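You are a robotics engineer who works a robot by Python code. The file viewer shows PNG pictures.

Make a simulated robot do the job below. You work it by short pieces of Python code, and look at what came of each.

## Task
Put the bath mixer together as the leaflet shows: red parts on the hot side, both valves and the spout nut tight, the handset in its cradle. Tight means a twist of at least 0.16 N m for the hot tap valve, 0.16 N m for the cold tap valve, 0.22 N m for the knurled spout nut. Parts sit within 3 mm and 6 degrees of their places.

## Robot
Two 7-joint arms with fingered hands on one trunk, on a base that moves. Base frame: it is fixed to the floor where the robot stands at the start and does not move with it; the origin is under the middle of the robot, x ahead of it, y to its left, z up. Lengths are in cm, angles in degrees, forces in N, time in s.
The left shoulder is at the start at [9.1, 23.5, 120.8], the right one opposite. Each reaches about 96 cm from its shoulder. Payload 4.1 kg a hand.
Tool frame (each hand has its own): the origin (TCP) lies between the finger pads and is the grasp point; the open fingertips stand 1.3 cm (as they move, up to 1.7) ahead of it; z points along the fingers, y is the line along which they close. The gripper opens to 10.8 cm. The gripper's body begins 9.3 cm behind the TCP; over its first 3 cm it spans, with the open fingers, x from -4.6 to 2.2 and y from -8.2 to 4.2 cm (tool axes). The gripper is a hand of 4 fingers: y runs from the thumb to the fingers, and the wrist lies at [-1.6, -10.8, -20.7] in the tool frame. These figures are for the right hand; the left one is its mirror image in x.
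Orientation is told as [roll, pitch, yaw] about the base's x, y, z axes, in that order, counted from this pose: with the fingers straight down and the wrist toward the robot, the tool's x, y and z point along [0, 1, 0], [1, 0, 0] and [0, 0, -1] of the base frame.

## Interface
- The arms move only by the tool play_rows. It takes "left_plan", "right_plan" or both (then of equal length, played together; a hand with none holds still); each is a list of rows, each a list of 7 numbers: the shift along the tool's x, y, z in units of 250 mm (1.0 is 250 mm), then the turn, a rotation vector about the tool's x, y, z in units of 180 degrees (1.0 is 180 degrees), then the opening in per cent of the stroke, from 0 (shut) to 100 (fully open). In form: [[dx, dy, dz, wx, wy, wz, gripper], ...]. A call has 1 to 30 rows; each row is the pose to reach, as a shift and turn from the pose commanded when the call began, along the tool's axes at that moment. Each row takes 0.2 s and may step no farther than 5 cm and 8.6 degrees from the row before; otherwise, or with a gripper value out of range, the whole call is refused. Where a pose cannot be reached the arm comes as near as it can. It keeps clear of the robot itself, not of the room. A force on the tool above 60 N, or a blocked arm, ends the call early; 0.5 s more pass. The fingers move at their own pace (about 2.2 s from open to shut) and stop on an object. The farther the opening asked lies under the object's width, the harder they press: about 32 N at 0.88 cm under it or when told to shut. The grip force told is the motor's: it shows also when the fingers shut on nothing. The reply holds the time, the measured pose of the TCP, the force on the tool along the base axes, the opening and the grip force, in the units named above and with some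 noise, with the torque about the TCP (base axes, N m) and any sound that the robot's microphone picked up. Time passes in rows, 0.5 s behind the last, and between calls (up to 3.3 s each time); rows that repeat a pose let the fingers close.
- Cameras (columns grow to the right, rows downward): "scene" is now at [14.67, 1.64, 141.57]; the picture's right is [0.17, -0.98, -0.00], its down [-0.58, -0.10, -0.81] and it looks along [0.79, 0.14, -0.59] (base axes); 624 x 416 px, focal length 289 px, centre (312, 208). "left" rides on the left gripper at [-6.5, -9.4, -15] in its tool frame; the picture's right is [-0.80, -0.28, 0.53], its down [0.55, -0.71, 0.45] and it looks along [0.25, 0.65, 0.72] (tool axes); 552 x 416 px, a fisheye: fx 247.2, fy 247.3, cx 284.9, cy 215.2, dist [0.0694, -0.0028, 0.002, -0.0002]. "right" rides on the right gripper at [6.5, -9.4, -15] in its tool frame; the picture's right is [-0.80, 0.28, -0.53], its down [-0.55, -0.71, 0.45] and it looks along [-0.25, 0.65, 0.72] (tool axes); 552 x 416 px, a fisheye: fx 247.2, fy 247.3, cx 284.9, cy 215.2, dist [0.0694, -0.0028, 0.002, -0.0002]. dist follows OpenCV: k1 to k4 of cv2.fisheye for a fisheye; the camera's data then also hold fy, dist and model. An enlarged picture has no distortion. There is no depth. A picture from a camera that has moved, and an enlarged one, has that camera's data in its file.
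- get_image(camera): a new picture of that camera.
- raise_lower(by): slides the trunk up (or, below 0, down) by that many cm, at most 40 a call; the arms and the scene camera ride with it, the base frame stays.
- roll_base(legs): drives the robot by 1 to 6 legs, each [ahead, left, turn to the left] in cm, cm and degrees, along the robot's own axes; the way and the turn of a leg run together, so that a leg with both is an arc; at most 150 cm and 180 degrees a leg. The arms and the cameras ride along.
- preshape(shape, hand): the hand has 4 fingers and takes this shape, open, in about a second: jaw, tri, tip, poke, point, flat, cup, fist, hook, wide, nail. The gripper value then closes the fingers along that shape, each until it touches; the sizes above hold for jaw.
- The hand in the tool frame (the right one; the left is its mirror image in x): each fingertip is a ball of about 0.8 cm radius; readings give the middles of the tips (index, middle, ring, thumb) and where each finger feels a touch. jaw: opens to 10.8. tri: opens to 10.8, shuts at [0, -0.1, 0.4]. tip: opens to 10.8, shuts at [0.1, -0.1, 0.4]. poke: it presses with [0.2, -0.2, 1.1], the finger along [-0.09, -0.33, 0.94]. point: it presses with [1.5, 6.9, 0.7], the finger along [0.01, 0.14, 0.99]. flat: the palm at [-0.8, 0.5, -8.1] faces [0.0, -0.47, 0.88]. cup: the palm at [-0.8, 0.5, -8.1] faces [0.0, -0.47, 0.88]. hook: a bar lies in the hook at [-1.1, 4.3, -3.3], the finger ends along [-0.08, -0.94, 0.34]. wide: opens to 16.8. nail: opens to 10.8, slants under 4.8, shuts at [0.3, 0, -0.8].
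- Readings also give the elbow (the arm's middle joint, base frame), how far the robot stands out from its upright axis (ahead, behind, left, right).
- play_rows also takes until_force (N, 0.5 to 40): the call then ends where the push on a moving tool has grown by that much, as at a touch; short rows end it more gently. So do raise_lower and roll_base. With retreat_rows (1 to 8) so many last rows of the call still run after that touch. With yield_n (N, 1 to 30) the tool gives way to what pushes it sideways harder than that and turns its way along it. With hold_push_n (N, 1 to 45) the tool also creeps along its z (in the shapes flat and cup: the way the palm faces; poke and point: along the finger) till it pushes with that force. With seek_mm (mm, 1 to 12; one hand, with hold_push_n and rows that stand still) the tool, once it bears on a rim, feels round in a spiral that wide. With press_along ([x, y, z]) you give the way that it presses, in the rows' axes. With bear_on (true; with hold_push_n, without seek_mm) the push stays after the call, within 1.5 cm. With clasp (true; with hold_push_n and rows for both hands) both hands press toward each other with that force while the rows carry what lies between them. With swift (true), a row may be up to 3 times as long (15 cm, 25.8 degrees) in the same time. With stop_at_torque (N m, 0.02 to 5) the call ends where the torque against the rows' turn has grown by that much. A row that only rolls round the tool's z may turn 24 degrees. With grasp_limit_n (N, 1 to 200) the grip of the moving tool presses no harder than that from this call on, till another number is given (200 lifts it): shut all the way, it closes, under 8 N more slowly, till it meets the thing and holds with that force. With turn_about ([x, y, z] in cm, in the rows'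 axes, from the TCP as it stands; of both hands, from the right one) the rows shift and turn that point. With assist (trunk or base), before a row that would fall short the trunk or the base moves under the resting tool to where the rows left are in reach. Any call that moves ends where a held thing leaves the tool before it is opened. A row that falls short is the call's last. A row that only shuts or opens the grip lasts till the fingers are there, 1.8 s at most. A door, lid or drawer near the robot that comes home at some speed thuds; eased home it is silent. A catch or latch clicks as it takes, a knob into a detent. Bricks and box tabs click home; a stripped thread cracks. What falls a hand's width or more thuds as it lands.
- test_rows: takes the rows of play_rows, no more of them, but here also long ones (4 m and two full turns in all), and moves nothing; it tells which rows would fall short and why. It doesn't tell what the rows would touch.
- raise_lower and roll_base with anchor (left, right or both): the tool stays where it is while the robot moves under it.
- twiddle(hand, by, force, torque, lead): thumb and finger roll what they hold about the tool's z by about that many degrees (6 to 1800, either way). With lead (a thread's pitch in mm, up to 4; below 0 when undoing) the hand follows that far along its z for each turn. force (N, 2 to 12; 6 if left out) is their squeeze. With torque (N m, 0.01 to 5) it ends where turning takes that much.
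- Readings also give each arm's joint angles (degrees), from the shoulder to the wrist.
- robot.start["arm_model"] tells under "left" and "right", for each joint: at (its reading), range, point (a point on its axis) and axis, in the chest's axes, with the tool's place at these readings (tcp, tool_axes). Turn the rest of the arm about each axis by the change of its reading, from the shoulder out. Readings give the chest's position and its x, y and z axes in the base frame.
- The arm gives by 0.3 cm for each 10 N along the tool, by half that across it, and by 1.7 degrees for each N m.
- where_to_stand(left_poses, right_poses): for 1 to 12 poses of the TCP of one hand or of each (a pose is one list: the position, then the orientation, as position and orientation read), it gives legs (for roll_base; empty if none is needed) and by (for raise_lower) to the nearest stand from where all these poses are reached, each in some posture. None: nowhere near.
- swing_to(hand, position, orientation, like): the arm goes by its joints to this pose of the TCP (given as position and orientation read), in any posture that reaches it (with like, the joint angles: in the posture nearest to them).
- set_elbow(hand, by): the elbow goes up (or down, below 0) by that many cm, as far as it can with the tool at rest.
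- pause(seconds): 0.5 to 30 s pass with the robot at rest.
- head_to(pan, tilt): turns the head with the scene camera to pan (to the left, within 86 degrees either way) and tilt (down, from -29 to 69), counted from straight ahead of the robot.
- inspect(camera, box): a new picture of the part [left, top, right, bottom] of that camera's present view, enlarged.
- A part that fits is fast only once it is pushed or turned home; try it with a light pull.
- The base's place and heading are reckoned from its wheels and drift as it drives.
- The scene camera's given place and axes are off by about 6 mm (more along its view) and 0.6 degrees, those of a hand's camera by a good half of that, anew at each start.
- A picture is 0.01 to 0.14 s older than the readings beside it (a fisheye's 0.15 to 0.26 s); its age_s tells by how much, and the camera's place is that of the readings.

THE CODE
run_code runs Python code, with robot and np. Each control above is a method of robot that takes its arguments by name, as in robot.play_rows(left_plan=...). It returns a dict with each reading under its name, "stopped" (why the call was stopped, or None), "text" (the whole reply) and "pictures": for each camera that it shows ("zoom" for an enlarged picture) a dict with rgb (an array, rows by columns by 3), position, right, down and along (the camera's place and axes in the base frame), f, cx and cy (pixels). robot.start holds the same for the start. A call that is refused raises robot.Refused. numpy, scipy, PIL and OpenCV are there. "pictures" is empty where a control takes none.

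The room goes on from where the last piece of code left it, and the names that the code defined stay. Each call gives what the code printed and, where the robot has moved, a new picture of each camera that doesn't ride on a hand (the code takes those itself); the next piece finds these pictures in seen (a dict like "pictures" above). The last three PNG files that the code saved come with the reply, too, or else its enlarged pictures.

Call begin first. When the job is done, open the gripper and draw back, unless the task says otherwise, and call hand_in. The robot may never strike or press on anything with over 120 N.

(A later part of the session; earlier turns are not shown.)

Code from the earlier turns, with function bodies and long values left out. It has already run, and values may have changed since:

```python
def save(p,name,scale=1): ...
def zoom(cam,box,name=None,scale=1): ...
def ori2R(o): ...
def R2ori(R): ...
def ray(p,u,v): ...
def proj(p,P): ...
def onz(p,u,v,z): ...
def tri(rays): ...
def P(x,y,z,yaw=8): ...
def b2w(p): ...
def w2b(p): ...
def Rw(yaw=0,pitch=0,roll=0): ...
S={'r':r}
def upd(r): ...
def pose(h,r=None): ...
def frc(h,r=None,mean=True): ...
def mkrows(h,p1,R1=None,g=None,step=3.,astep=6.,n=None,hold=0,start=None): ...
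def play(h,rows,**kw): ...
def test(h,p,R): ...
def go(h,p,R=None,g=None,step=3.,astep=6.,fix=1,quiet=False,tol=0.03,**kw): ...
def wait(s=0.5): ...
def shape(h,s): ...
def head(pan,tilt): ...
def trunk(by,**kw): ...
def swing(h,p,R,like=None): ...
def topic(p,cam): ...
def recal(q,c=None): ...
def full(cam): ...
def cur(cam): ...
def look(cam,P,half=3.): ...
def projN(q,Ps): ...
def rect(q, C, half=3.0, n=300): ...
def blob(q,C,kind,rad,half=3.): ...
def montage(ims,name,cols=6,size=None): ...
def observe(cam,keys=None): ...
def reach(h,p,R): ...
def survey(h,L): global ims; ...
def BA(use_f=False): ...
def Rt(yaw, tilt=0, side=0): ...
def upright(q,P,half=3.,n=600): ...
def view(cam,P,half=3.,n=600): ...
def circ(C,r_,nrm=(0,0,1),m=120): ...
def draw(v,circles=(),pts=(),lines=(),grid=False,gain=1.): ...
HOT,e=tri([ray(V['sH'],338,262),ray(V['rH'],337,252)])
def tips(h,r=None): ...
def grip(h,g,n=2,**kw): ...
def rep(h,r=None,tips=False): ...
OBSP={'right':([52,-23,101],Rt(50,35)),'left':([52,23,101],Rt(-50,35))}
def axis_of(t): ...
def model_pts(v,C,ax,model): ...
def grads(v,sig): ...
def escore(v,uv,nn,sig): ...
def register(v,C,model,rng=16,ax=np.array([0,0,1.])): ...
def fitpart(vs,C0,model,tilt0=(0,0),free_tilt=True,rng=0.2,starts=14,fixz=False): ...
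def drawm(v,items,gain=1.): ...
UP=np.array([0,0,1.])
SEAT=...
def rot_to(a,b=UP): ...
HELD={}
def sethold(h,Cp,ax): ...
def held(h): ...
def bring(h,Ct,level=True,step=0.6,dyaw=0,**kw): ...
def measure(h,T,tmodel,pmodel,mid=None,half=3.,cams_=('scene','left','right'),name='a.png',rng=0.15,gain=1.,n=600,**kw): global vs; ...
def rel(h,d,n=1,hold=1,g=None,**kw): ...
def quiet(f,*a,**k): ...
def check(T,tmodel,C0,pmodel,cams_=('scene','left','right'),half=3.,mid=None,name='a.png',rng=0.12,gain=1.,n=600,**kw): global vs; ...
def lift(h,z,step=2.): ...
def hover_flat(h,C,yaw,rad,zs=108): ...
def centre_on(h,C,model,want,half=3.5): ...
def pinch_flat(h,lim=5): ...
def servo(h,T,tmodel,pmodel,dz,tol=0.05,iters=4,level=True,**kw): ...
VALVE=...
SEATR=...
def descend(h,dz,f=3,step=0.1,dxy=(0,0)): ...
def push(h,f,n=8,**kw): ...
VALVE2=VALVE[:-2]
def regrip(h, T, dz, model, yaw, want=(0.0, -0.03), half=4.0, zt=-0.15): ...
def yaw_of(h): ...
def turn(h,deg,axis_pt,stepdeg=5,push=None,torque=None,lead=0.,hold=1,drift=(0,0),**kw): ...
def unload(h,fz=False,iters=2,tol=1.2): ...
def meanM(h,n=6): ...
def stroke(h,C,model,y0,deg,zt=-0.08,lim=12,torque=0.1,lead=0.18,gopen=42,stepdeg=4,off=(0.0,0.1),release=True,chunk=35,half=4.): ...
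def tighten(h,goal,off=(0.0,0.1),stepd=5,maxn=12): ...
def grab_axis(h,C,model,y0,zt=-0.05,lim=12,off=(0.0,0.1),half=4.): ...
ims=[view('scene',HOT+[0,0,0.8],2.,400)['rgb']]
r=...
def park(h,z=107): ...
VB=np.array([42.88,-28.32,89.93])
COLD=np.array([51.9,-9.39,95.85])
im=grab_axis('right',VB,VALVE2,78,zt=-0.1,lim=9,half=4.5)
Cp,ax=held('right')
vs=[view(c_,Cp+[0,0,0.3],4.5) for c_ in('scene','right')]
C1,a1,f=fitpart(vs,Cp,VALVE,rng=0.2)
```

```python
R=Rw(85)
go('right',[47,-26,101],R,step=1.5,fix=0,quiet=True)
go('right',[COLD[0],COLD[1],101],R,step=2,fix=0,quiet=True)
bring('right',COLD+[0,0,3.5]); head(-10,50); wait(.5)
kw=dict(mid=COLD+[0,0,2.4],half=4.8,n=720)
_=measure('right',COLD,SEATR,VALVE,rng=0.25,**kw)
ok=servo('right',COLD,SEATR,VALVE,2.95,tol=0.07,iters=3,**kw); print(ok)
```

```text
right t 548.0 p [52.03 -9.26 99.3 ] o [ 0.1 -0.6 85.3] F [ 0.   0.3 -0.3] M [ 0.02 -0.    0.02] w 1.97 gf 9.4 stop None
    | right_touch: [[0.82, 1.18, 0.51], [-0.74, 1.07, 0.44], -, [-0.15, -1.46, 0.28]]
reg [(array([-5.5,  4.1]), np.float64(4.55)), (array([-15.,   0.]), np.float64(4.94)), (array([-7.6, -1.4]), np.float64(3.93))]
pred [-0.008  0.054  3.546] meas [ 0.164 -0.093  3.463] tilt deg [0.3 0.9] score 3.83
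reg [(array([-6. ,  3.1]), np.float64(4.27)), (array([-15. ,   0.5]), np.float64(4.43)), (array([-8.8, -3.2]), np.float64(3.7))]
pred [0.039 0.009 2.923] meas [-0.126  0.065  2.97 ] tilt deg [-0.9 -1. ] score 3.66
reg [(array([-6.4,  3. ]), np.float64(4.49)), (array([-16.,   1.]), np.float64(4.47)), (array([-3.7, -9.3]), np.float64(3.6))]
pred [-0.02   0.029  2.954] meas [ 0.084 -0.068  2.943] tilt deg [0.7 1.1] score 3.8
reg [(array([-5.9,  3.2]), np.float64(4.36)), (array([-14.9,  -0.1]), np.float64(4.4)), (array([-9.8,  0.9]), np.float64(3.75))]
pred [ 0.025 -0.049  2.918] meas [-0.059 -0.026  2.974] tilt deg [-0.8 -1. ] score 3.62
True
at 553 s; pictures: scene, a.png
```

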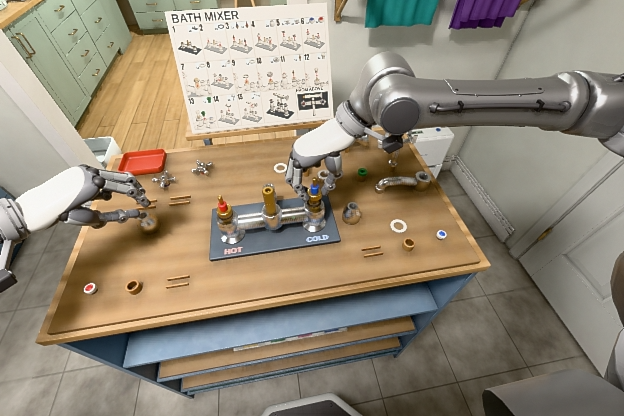

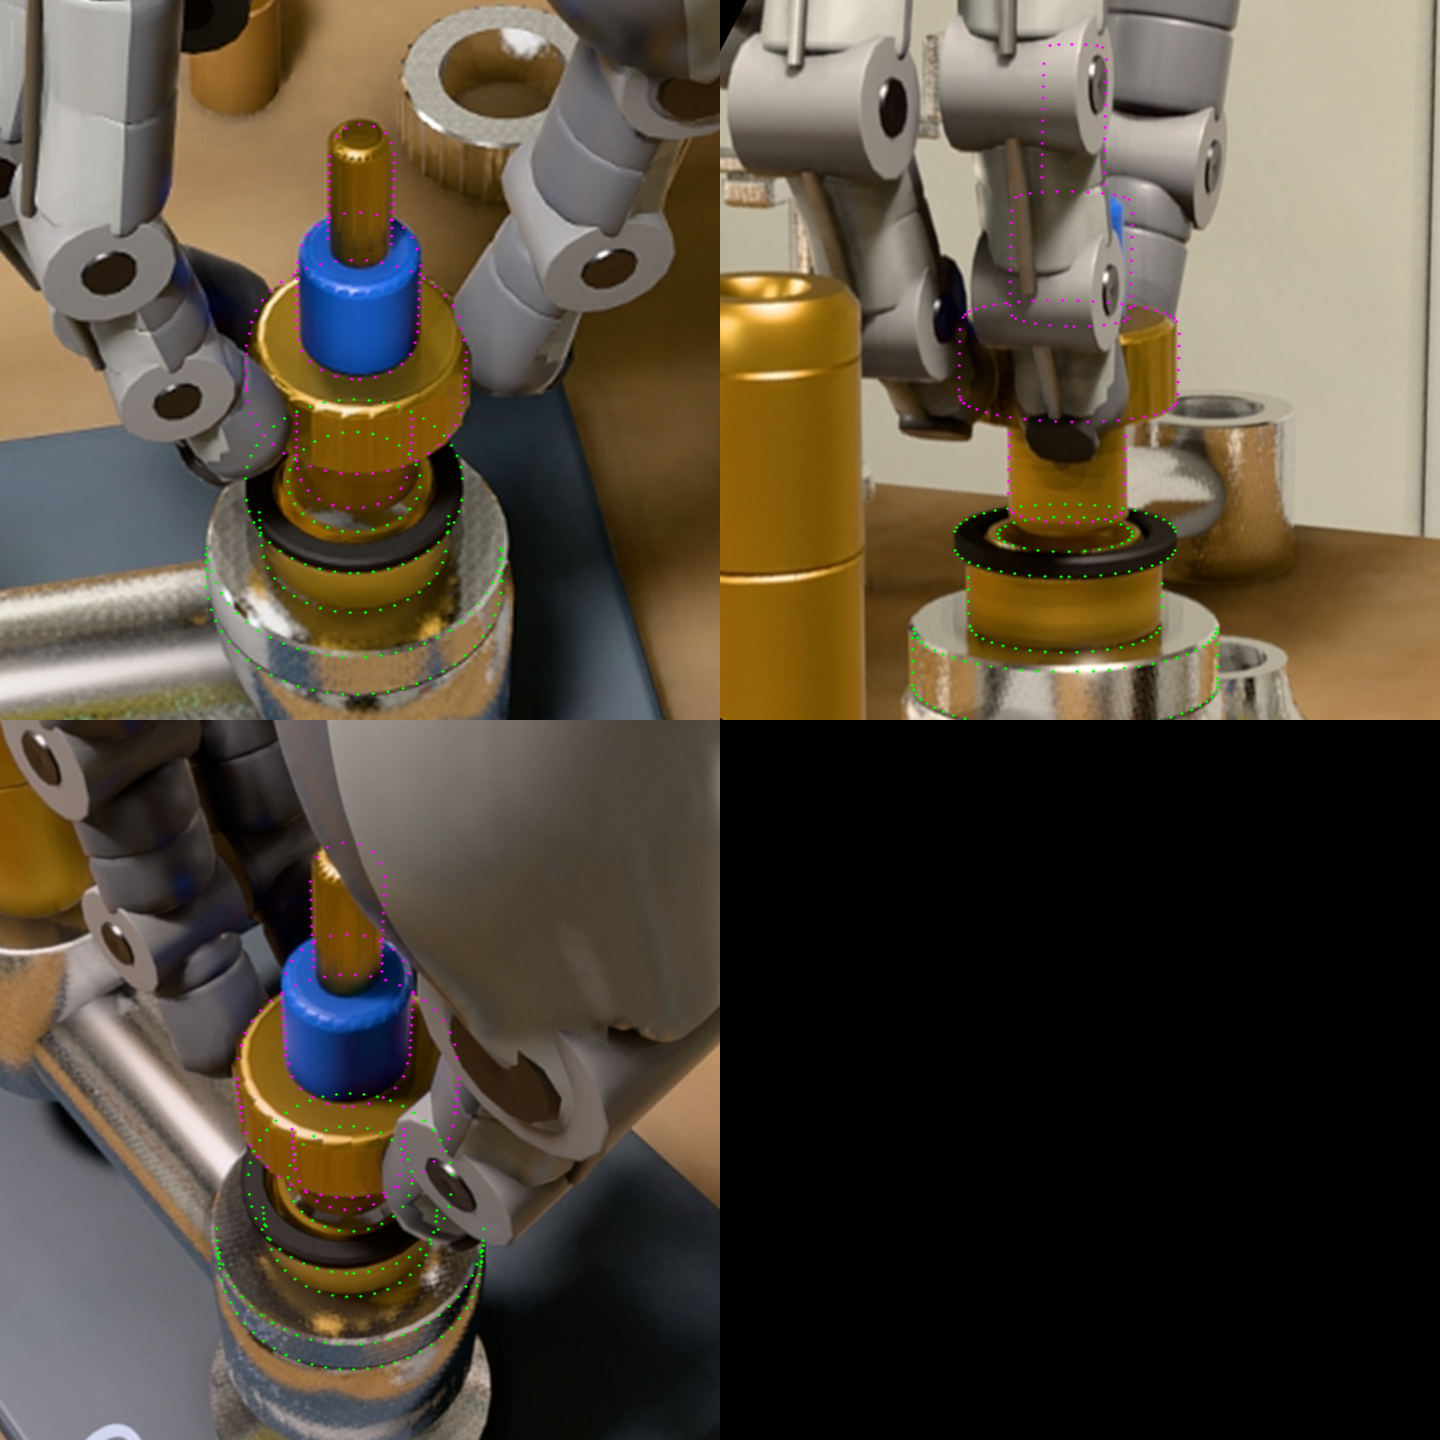

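```python
descend('right',1.6,f=3,dxy=(0.02,0.0))
push('right',3); wait(.5)
C1,a1=measure('right',COLD,SEATR,VALVE2,starts=6,**kw)
if C1[2]-COLD[2]<1.95:
    unload('right')
    for i in range(2):
        p,R=pose('right'); turn('right',38,p+R@np.array([0.05,0.05,0]),stepdeg=4,push=3,torque=0.12); unload('right',iters=1)
    wait(.5); C1,a1=measure('right',COLD,SEATR,VALVE2,starts=6,**kw)
```

```text
right t 556.8 p [51.89 -9.39 97.67] o [ 0.3 -0.7 85.4] F [-0.4  0.7 -0.8] M [ 0.03 -0.01  0.04] w 2.06 gf 9.2 stop stopped in row 15 (right hand): the force on the tool changed by as much as was asked; the commanded pose now lies on the row's line, as far along as the tool got
    | right_touch: [[0.78, 1.21, 0.54], [-0.71, 1.14, 0.38], -, [-0.12, -1.56, 0.32]]
    | stopped in row 15 (right hand): the force on the tool changed by as much as was asked; the commanded pose now lies on the row's line, as far along as the tool got
right t 557.4 p [51.92 -9.39 97.67] o [ 0.3 -0.8 85.2] F [-1.7  0.7 -0.1] M [ 0.02 -0.02 -0.01] w 2.06 gf 9.2 stop None
    | right_touch: [[0.78, 1.27, 0.54], [-0.73, 1.25, 0.45], -, [-0.17, -1.49, 0.27]]
right t 559.5 p [51.94 -9.39 97.65] o [ 0.3 -0.8 85.2] F [-2.9  0.5  2.1] M [-0.03 -0.01 -0.02] w 2.01 gf 9.5 stop None
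    | right_touch: [[0.78, 1.22, 0.56], [-0.66, 1.06, 0.39], -, [-0.02, -1.53, 0.28]]
reg [(array([-6.3,  3.1]), np.float64(4.03)), (array([-15.4,   0.5]), np.float64(4.46)), (array([-8.9, 23.5]), np.float64(3.16))]
pred [-0.071 -0.226  1.884] meas [ 0.004 -0.056  1.813] tilt deg [-1.2  0.5] score 3.84
right t 564.8 p [51.88 -9.23 97.58] o [ 0.1 -0.8 47.3] F [ 1.6 -1.3  2.5] M [ 0.02 -0.   -0.01] w 2.04 gf 9.0 stop None
    | right_touch: [[0.7, 1.21, 0.4], [-0.7, 1.23, 0.42], -, [-0.09, -1.48, 0.34]]
right t 569.0 p [51.85 -9.26 97.53] o [ 0.2 -0.9  9.1] F [ 1.8 -3.7  1.9] M [-0.01  0.    0.07] w 2.16 gf 9.3 stop None
    | right_touch: [[0.8, 1.14, 0.43], [-0.69, 1.22, 0.36], -, [-0.07, -1.42, 0.22]]
reg [(array([-1. ,  3.8]), np.float64(3.69)), (array([-15.5,   1. ]), np.float64(4.59)), (array([-0.4, -0.8]), np.float64(3.04))]
pred [-0.068  0.158  1.763] meas [0.015 0.025 1.791] tilt deg [-0.2  0.1] score 4.25
at 571 s; pictures: scene, a.png
```

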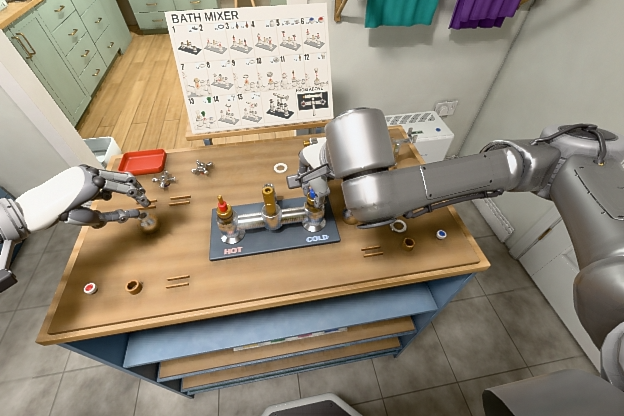

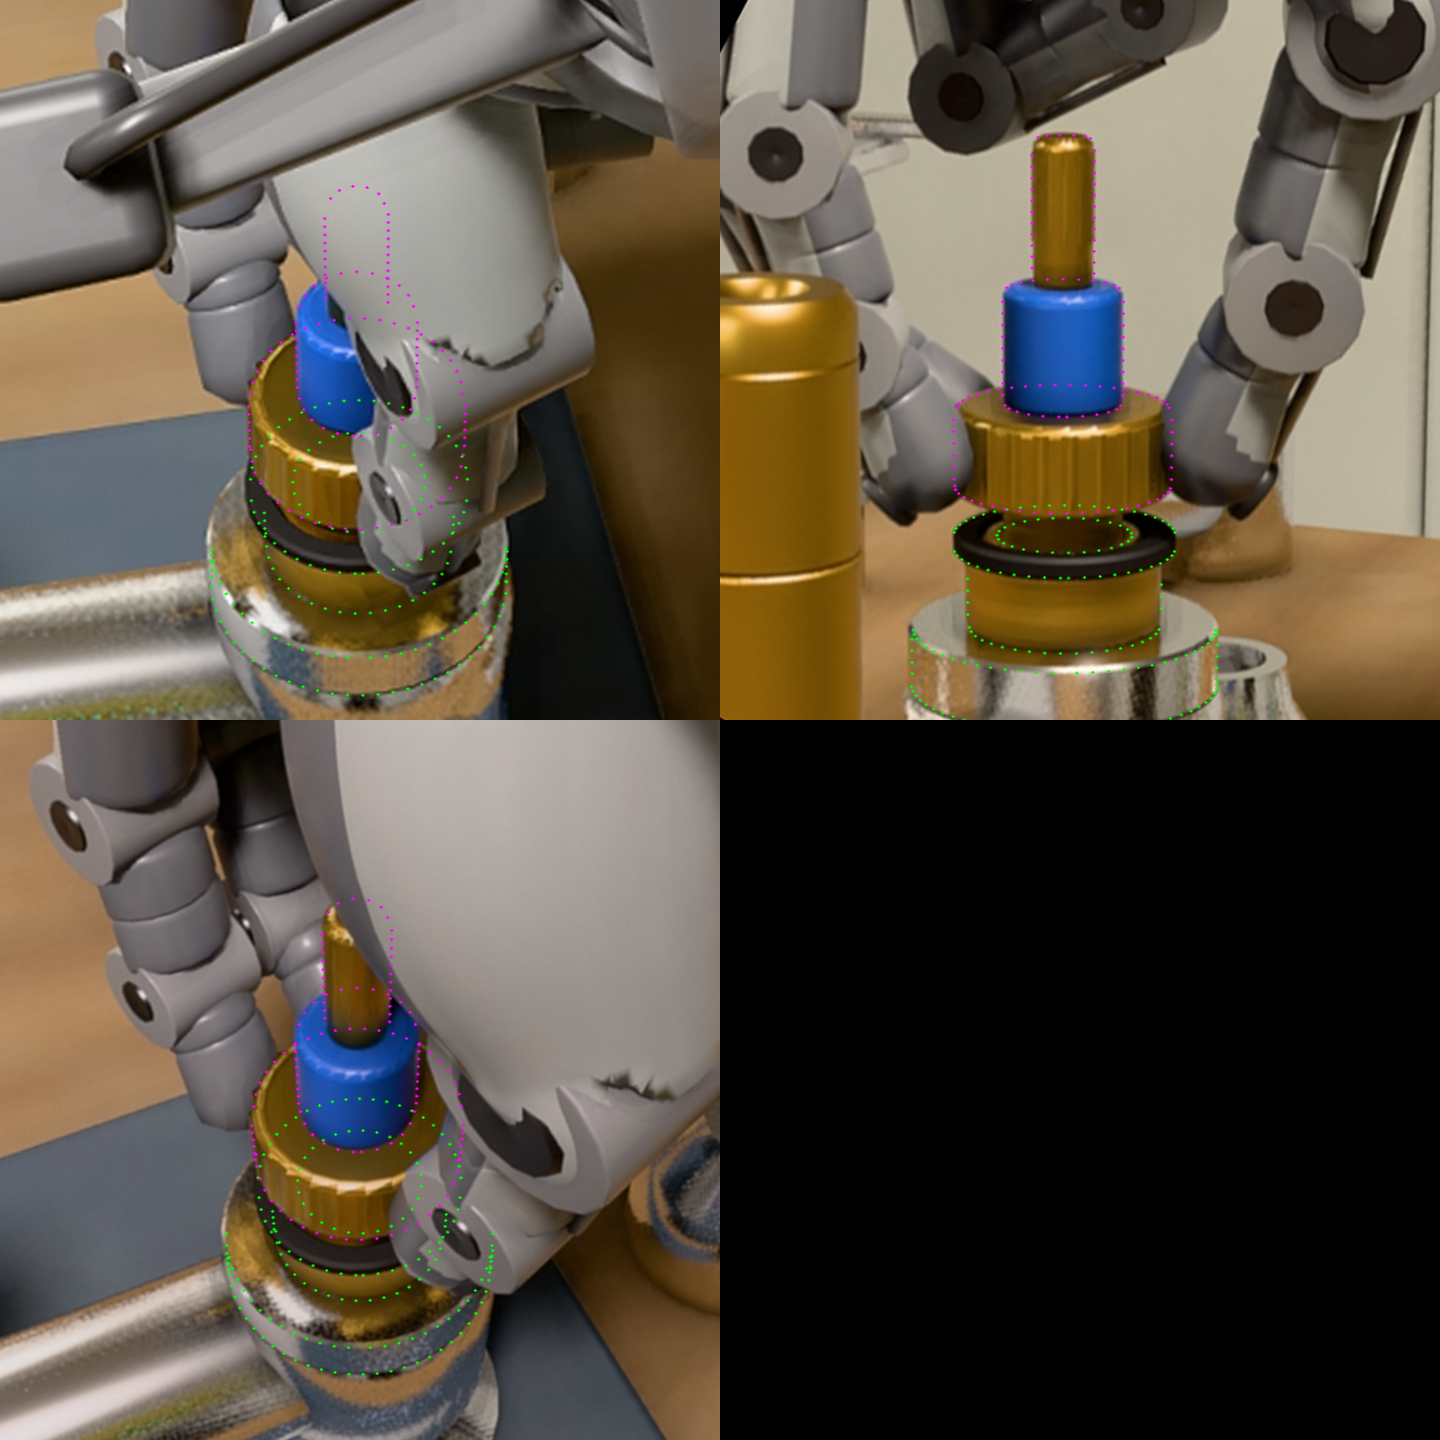

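```python
grip('right',42,n=3); wait(.5); hz=1.79
for i in range(4):
    r,a=stroke('right',COLD+[0,0,hz],VALVE2,128,120,zt=-0.1,chunk=40,lim=10); hz-=0.18*a/360
    if r.get('stopped'): break
wait(.5); C1,a1=check(COLD,SEATR,COLD+[0,0,hz],VALVE2,cams_=('scene','left'),**kw); print(hz)
```

```text
in tool [ 0.09  0.18 -0.06] score 5.49 world [51.8  -9.26 97.64]
right t 586.1 p [51.85 -9.25 97.55] o [ -0.3   0.2 128.1] F [0.6 0.2 0.2] M [ 0.01 -0.01 -0.01] w 2.21 gf 9.8 stop None
    | right_touch: [[0.81, 1.22, 0.44], [-0.73, 1.23, 0.32], -, [-0.05, -1.45, 0.27]]
   F [ 0.4 -0.3  0.3] Mz 0.04 yaw 88.1 None 
   F [ 2.7 -2.2  1.8] Mz 0.07 yaw 47.7 None 
   F [-0.6 -2.7  0.3] Mz 0.02 yaw 7.9 None 
  turned 120.2
in tool [-0.05  0.2  -0.01] score 5.57 world [51.8  -9.34 97.58]
right t 608.8 p [51.85 -9.35 97.67] o [  0.2   0.5 127.9] F [-0.1  0.7  0.2] M [ 0.01 -0.03  0.  ] w 2.07 gf 6.7 stop None
    | right_touch: [[0.7, 1.26, 0.4], [-0.68, 1.2, 0.43], -, [-0.11, -1.42, 0.26]]
   F [0.9 2.4 0.4] Mz 0.05 yaw 87.8 None 
   F [2.4 0.8 1.1] Mz 0.06 yaw 48.1 None 
   F [ 2.7 -1.6 -0.3] Mz -0.03 yaw 8.1 None 
  turned 119.8
in tool [0.15 0.17 0.01] score 5.64 world [51.84 -9.32 97.52]
right t 636.1 p [51.78 -9.29 97.52] o [  0.    0.2 128.1] F [-0.2  0.5  0.4] M [-0.01  0.02 -0.01] w 2.35 gf 8.8 stop None
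    | right_touch: [[0.71, 1.37, 0.29], [-0.62, 1.33, 0.41], -, [-0.12, -1.41, 0.28]]
   F [-1.6  1.5 -0.6] Mz 0.04 yaw 87.9 None 
   F [0.2 0.6 1.9] Mz 0.01 yaw 48.1 None 
   F [ 1.3  2.7 -1.2] Mz 0.02 yaw 7.8 None 
  turned 120.3
in tool [ 0.32  0.15 -0.07] score 5.6 world [51.78 -9.36 97.46]
right t 660.6 p [51.59 -9.49 97.43] o [  0.3   0.1 127.7] F [-1.1  0.3  0. ] M [-0.01  0.03  0.  ] w 2.08 gf 6.9 stop None
    | right_touch: [[0.6, 1.18, 0.36], [-0.72, 1.42, 0.46], -, [-0.15, -1.44, 0.25]]
   F [-0.3  4.1  0.1] Mz -0.02 yaw 87.8 None 
   F [0.9 3.6 0. ] Mz 0.04 yaw 47.9 None 
   F [ 4.1  5.7 -0.7] Mz 0.04 yaw 7.6 None 
  turned 120.1
reg [(array([-3.6,  4.1]), np.float64(3.15)), (array([-14.8,   1.2]), np.float64(4.26))]
meas [ 0.016 -0.013  1.556] tilt deg [-0.6  1.2] score 4.4
1.5498
at 675 s; pictures: scene, a.png
```

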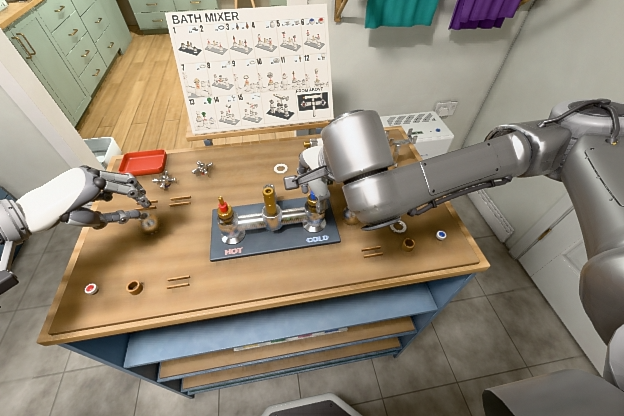

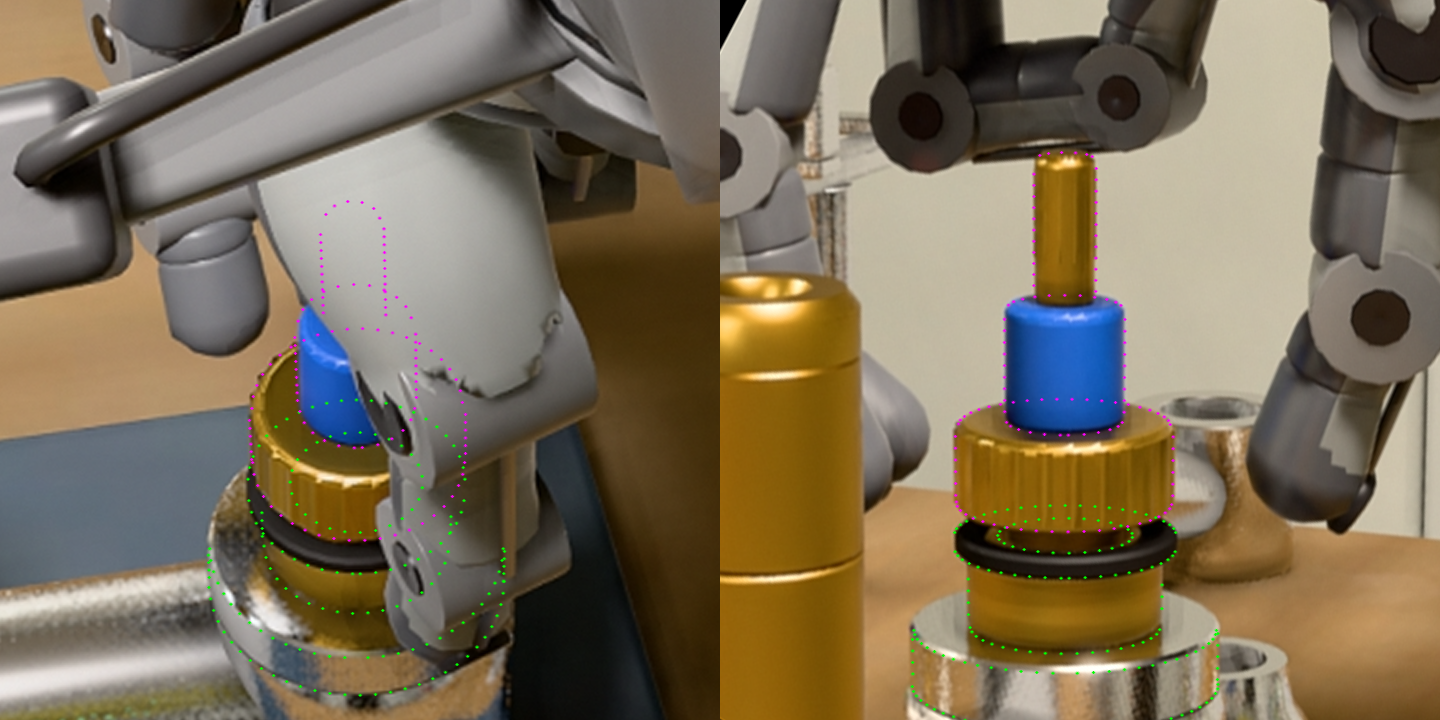

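```python
wait(.5); rep('right'); rep('left')
hz=1.555
for i in range(6):
    r,a=stroke('right',COLD+[0,0,hz],VALVE2,128,120,zt=-0.08,chunk=40,lim=11); hz-=0.18*a/360
    if r.get('stopped'): break
print(meanM('right')); rep('right'); C1,a1=check(COLD,SEATR,COLD+[0,0,hz],VALVE2,cams_=('scene','left'),**kw); print(hz)
```

```text
right t 675.5 p [51.59 -9.35 97.36] o [0.4 0.  7.6] F [ 0.  -0.4  0.2] M [-0.01  0.02  0.03] w 4.5 gf 0.0 stop None
left t 675.5 p [ 51.91  23.26 101.05] o [ -0.4 -35.3 -49.8] F [0.2 0.  0.2] M [ 0.01  0.01 -0.01] w 0.93 gf 0.1 stop None
in tool [ 0.07  0.18 -0.06] score 5.44 world [51.84 -9.46 97.4 ]
right t 688.4 p [51.74 -9.42 97.27] o [  0.1   0.  127.8] F [-1.9  1.6  1. ] M [ 0.02 -0.01 -0.04] w 2.38 gf 8.0 stop None
    | right_touch: [[0.78, 1.17, 0.47], [-0.66, 1.28, 0.48], -, [0.01, -1.42, 0.22]]
   F [0.3 0.1 1.2] Mz 0.02 yaw 87.9 None 
   F [3.9 1.3 1.2] Mz 0.02 yaw 48.1 None 
   F [-0.5 -0.6  1. ] Mz -0.01 yaw 8.2 None 
  turned 119.6
in tool [-0.08  0.25  0.06] score 5.44 world [51.8  -9.31 97.35]
right t 711.2 p [51.85 -9.3  97.38] o [  0.3   0.1 127.7] F [-0.   0.9 -0.1] M [0.06 0.02 0.02] w 2.13 gf 7.6 stop None
    | right_touch: [[0.78, 1.33, 0.41], [-0.7, 1.27, 0.35], -, [-0.06, -1.37, 0.34]]
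   F [ 1.2  2.1 -0.1] Mz 0.02 yaw 87.9 None 
   F [ 2.8 -1.8  0.6] Mz 0.03 yaw 47.9 None 
   F [-0.6 -2.4  0. ] Mz 0.01 yaw 7.9 None 
  turned 119.8
in tool [ 0.09  0.2  -0.12] score 5.55 world [51.73 -9.36 97.29]
right t 735.5 p [51.82 -9.43 97.1 ] o [  0.3   0.2 128.1] F [ 1.1 -0.3 -0.3] M [0.03 0.01 0.01] w 2.17 gf 10.6 stop None
    | right_touch: [[0.66, 1.57, 0.43], [-0.72, 1.43, 0.37], -, [-0.06, -1.29, 0.32]]
   F [ 2.  -0.8 -0.6] Mz -0.02 yaw 88.2 None 
   F [ 0.1  0.6 -0.9] Mz 0.04 yaw 47.9 None 
   F [-1.   0.2 -0.8] Mz 0.01 yaw 8.2 None 
  turned 119.9
in tool [-0.12  0.11 -0.16] score 5.42 world [51.77 -9.4  97.23]
right t 760.7 p [51.92 -9.49 97.13] o [  0.1  -0.4 127.9] F [-0.8  0.3  0.7] M [0.01 0.01 0.01] w 1.97 gf 11.5 stop None
    | right_touch: [[0.67, 1.4, 0.56], [-0.7, 1.25, 0.52], -, [-0.15, -1.25, 0.32]]
   F [0.9 2.2 0.3] Mz 0.06 yaw 88.2 None 
   F [-1.1  1.8  0.1] Mz 0.01 yaw 48.0 None 
   F [0.3 0.4 0.8] Mz 0.0 yaw 8.0 None 
  turned 119.9
in tool [-0.2   0.27 -0.03] score 5.49 world [51.8  -9.29 97.17]
right t 784.9 p [51.95 -9.22 97.12] o [  0.2  -0.  128.1] F [ 0.8  0.8 -0.2] M [ 0.01 -0.01 -0.01] w 2.1 gf 10.8 stop None
    | right_touch: [[0.75, 1.38, 0.4], [-0.57, 1.21, 0.42], -, [0.08, -1.39, 0.21]]
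   F [ 3.1 -3.2  1.2] Mz 0.05 yaw 88.1 None 
   F [ 0.4 -2.6 -0.2] Mz 0.12 yaw 50.8 stopped in row 10 (right hand): the torque grew by the amount asked; the commanded pose is now the measured one 
  turned 77.3
[-0.008 -0.     0.117]
right t 795.4 p [51.96 -9.45 97.13] o [ 0.2  0.1 50.8] F [ 0.2 -2.4  0.2] M [0.   0.02 0.1 ] w 2.03 gf 10.9 stop None
    | right_touch: [[0.7, 1.33, 0.38], [-0.6, 1.27, 0.34], -, [0.0, -1.4, 0.35]]
reg [(array([ 0. , -0.2]), np.float64(3.62)), (array([-12.6,   0.6]), np.float64(3.69))]
meas [-0.004  0.011  1.257] tilt deg [ 0.6 -0.2] score 4.93
1.2767499999999998
at 795 s; pictures: scene, a.png
```

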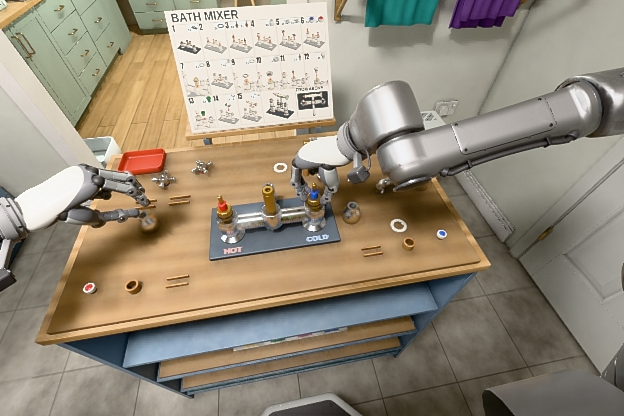

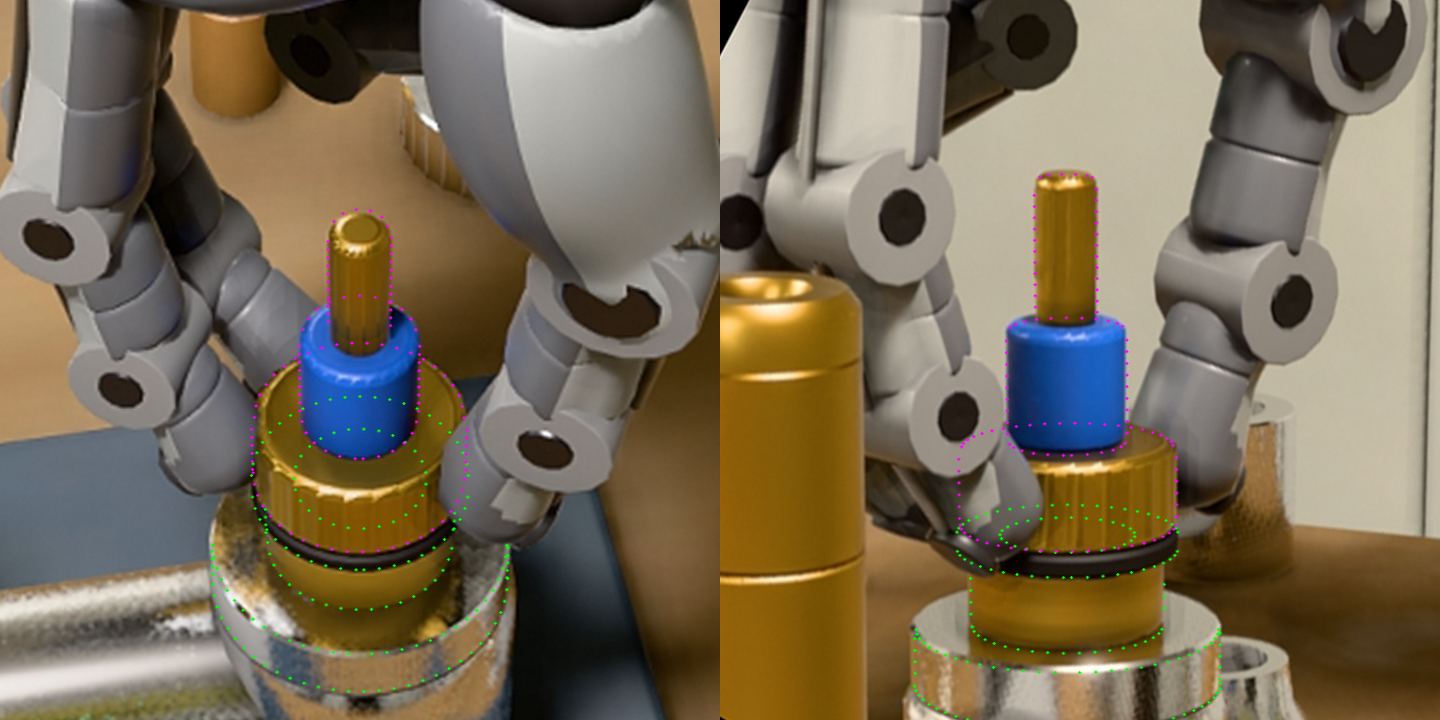

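```python
def tighten(h,goal,C,stepd=3.5,maxn=10,half=2.):
    ims=[view('scene',C,half,400)['rgb']]
    for i in range(maxn):
        p,R=pose(h); r=quiet(turn,h,stepd,p+R@np.array([0,0.1,0]),stepdeg=1.2); M=meanM(h,6)
        extra=[l for l in r['text'].split('\n') if 'sound' in l.lower() or 'heard' in l.lower()]
        print(yaw_of(h).round(1),M.round(3),frc(h).round(1),S['r'][h+'_grip_force'],extra)
        ims.append(view('scene',C,half,400)['rgb'])
        if M[2]>goal or extra: break
        if np.linalg.norm(frc(h)[:2])>3.5: unload(h,iters=1)
    montage(ims,'a.png',cols=4,size=(330,330))
grip('right',0,n=6,grasp_limit_n=25); wait(1); print(meanM('right',4))
tighten('right',0.25,COLD+[0,0,0.8])
```

```text
[ 0.007 -0.019  0.088]
47.6 [-0.026 -0.003  0.18 ] [ 0.6 -4.9 -0.4] 25.1 []
44.4 [-0.    -0.     0.218] [ 0.3 -2.7  2.1] 24.7 []
41.0 [-0.011 -0.003  0.248] [-0.7 -2.6 -0.1] 25.4 []
37.2 [0.006 0.014 0.273] [-0.3 -3.3 -0. ] 24.7 []
at 818 s; pictures: scene, a.png
```

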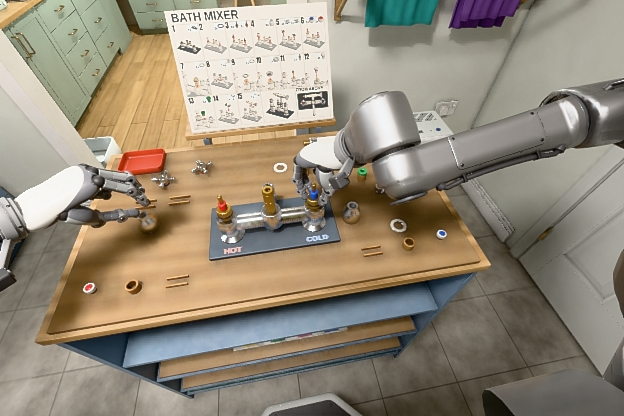

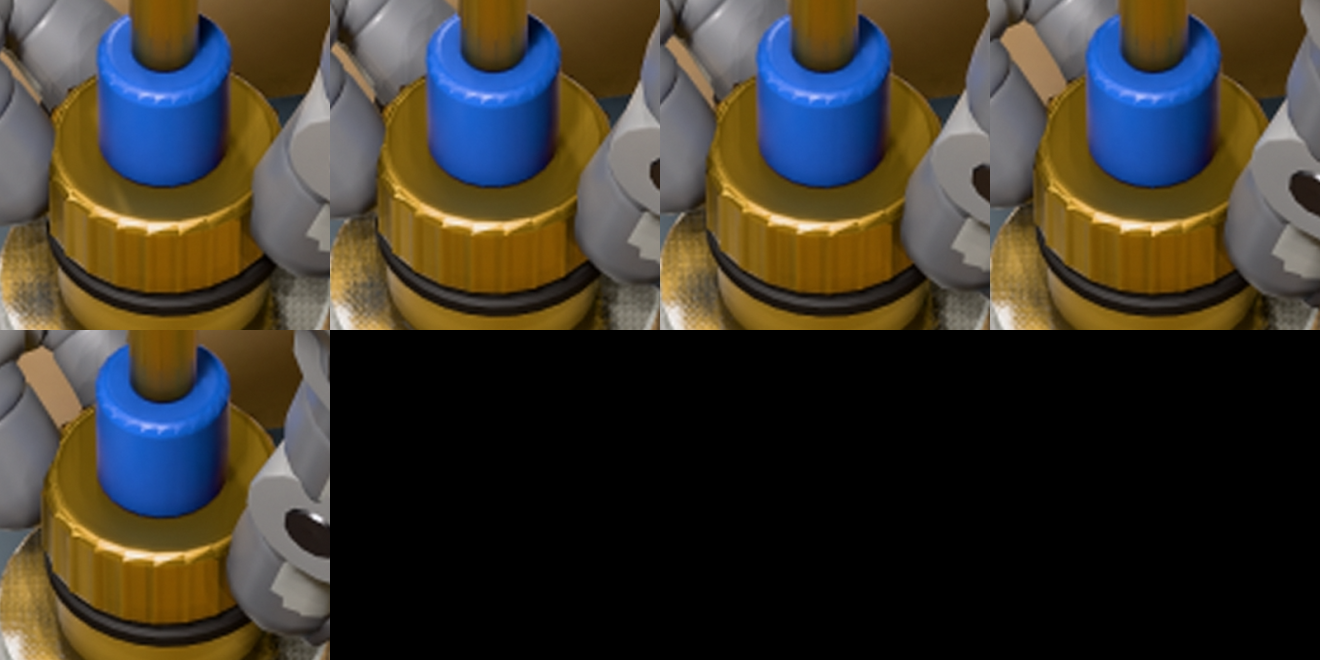

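```python
grip('right',42,n=3); wait(.5); print(meanM('right',3)); lift('right',107)
go('right',[60,-30,104],Rt(45,20),fix=0); wait(.5)
SR=np.array([51.8,-18.3,89.5])
vs=[view(c_,SR,4.) for c_ in('scene','right','left')]
SL=np.array([59,28,89.5]); vl=[view(c_,SL,4.) for c_ in('scene',)]
montage([draw(v,pts=[SR]) for v in vs+vl if v is not None],'a.png',cols=2)
```

```text
[-0.004  0.014  0.017]
right t 826.0 p [ 60.08 -30.05 104.06] o [ -0.2 -20.2  44.9] F [0.2 0.5 0.1] M [-0.01  0.03 -0.02] w 4.51 gf 0.1 stop None
at 827 s; pictures: scene, a.png
```

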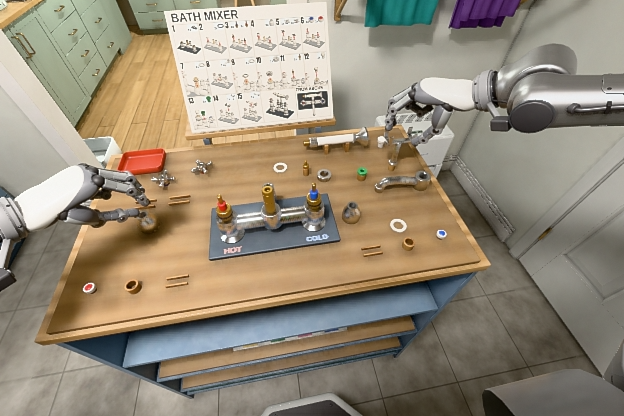

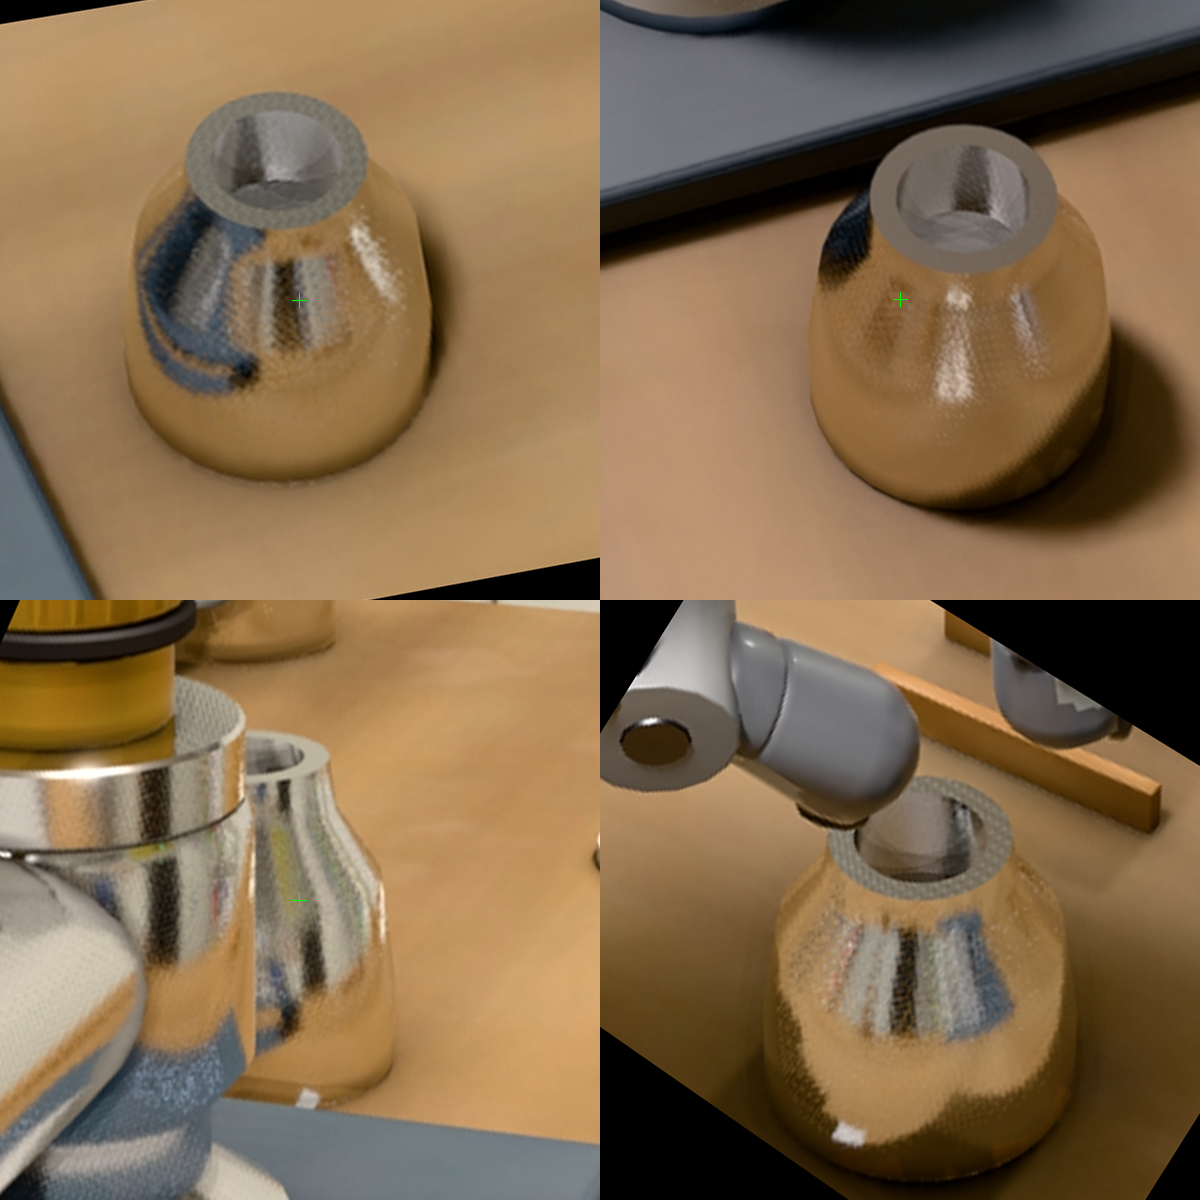

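```python
SRt,e=tri([ray(vs[0],277,160),ray(vs[1],364,198)]); print(SRt,e)
# origin: centre of the top face
SHR=[('rim',0.84,0,0),('rim',1.19,0,0),('side',(2.06,1.96),-4.2,-2.3),('near',2.05,-4.38,0)]
SRt,a1,f=fitpart(vs[:2],SRt,SHR,free_tilt=False,rng=0.1); print(SRt,f)
SLt=onz(vl[0],321,236,SRt[2]); SLt,a1,f=fitpart(vl,SLt,SHR,free_tilt=False,fixz=True,rng=0.1); print(SLt,f)
go('right',[54,-24,108],Rw(40),fix=0,quiet=True)
montage([drawm(v,[(SRt,UP,SHR)]) for v in vs[:2]]+[drawm(vl[0],[(SLt,UP,SHR)]),view('scene',[66,-33,94],8)['rgb']],'a.png',cols=2,size=(500,500))
```

```text
[ 52.661 -18.355  91.394] [0.007555681764588678, 0.007555681764588064]
[ 52.618 -18.387  91.484] 3.8738242042600923
[58.369 27.243 91.484] 3.277185762925487
at 828 s; pictures: scene, a.png
```

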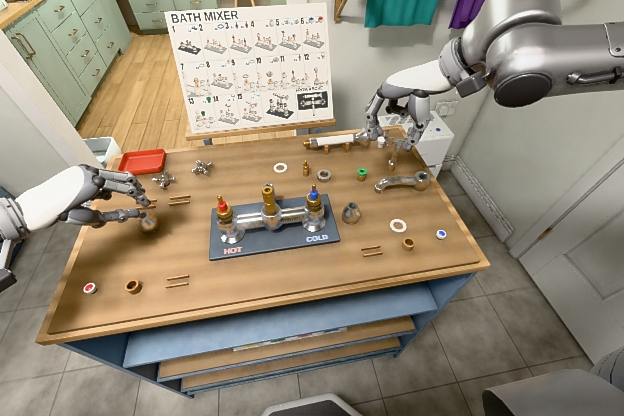

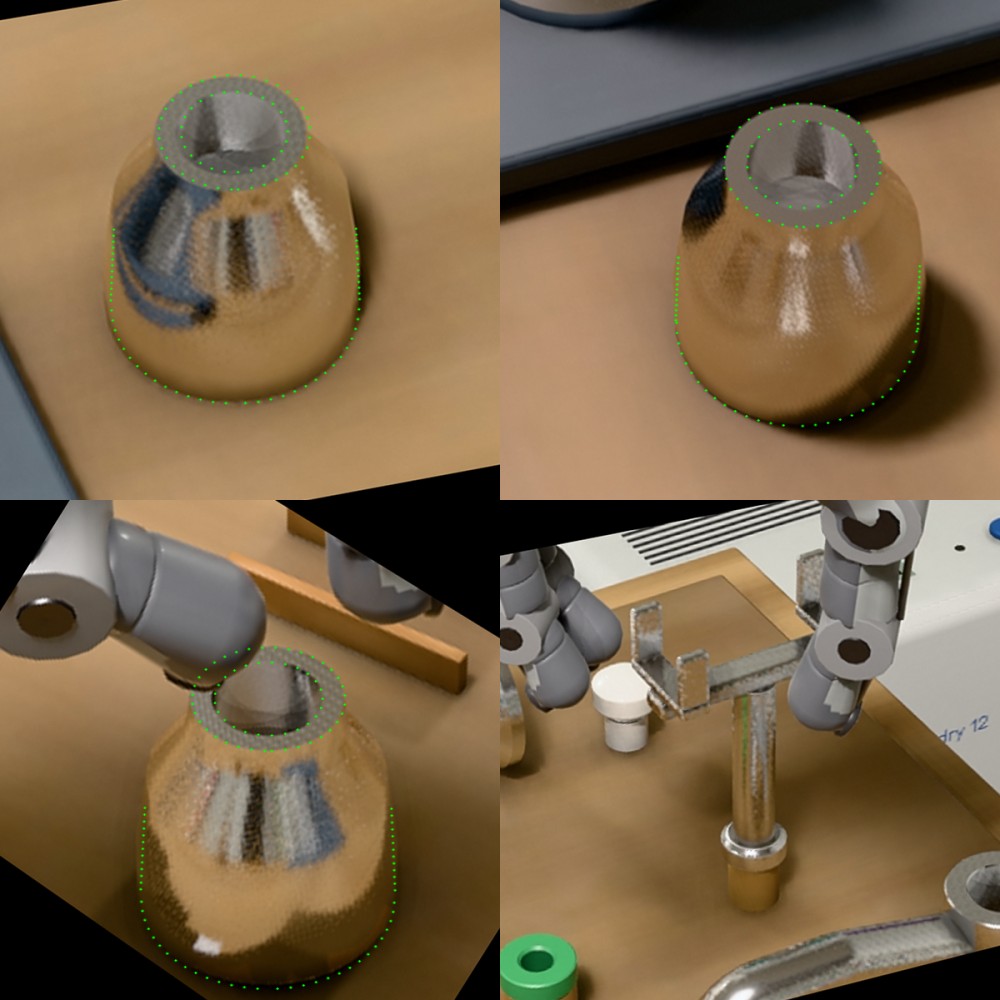

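```python
grip('right',54,n=2)
print(reach('right',[SRt[0],SRt[1],89.3],Rw(38)))
im=grab_axis('right',SRt,SHR,38,zt=-2.25,lim=8,half=4.); sethold('right',SRt,UP)
rel('right',[0,0,3],n=8,until_force=6); wait(.5); rep('right',tips=True)
lift('right',105.5,step=1.5)
go('right',[COLD[0],COLD[1],105.5],Rw(65),step=1.5,astep=4,fix=0,quiet=True)
bring('right',COLD+[0,0,10.0]); wait(.5)
VSEAT=[(m,r_,a+1.26,b+1.26) for m,r_,a,b in VALVE2]+SEAT[1:]
kw=dict(mid=COLD+[0,0,5],half=6.,n=720)
_=measure('right',COLD,VSEAT,SHR,rng=0.25,**kw)
```

```text
True
in tool [ 0.21  0.2  -2.25] score 4.11 world [ 52.59 -18.18  91.48]
in tool [-0.1  -0.05 -2.23] score 3.72 world [ 52.5  -18.26  91.48]
right t 848.9 p [ 52.46 -18.5   89.06] o [-0.1 -0.1 38. ] F [-0.   0.2  0.1] M [-0.02  0.02 -0.01] w 3.33 gf 5.3 stop None
    | right_touch: [[0.79, 1.96, 0.48], [-0.86, 1.94, 0.48], -, [0.05, -1.87, 0.46]]
right t 851.7 p [ 52.46 -18.39  92.15] o [-0.1 -0.1 38. ] F [ 0.   0.2 -0.6] M [-0.01 -0.01 -0.01] w 3.43 gf 5.6 stop None
    | right_touch: [[0.82, 1.91, 0.41], [-0.83, 1.86, 0.49], -, [0.04, -1.93, 0.27]]
    tips [[0.92, 2.51, 0.37], [-0.88, 2.45, 0.39], [-2.75, -0.53, -6.98], [-0.3, -2.41, 0.29]] q [64.1, 74.9, -86.5, 136.7, 37.2, -45.7, 58.7]
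right t 857.2 p [ 52.    -9.41 103.39] o [-0.2 -0.3 65. ] F [ 0.4 -1.1 -0.1] M [-0.    0.04  0.  ] w 3.28 gf 5.2 stop None
    | right_touch: [[0.76, 1.82, 0.53], [-0.82, 1.78, 0.4], -, [-0.06, -1.91, 0.42]]
reg [(array([-1.6, -0.3]), np.float64(4.29)), (array([-0.2, -1. ]), np.float64(4.44)), (array([-4.7,  3. ]), np.float64(3.99))]
pred [0.183 0.14  9.985] meas [0.022 0.038 9.821] tilt deg [-1.1 -1.9] score 4.13
at 858 s; pictures: scene, a.png
```

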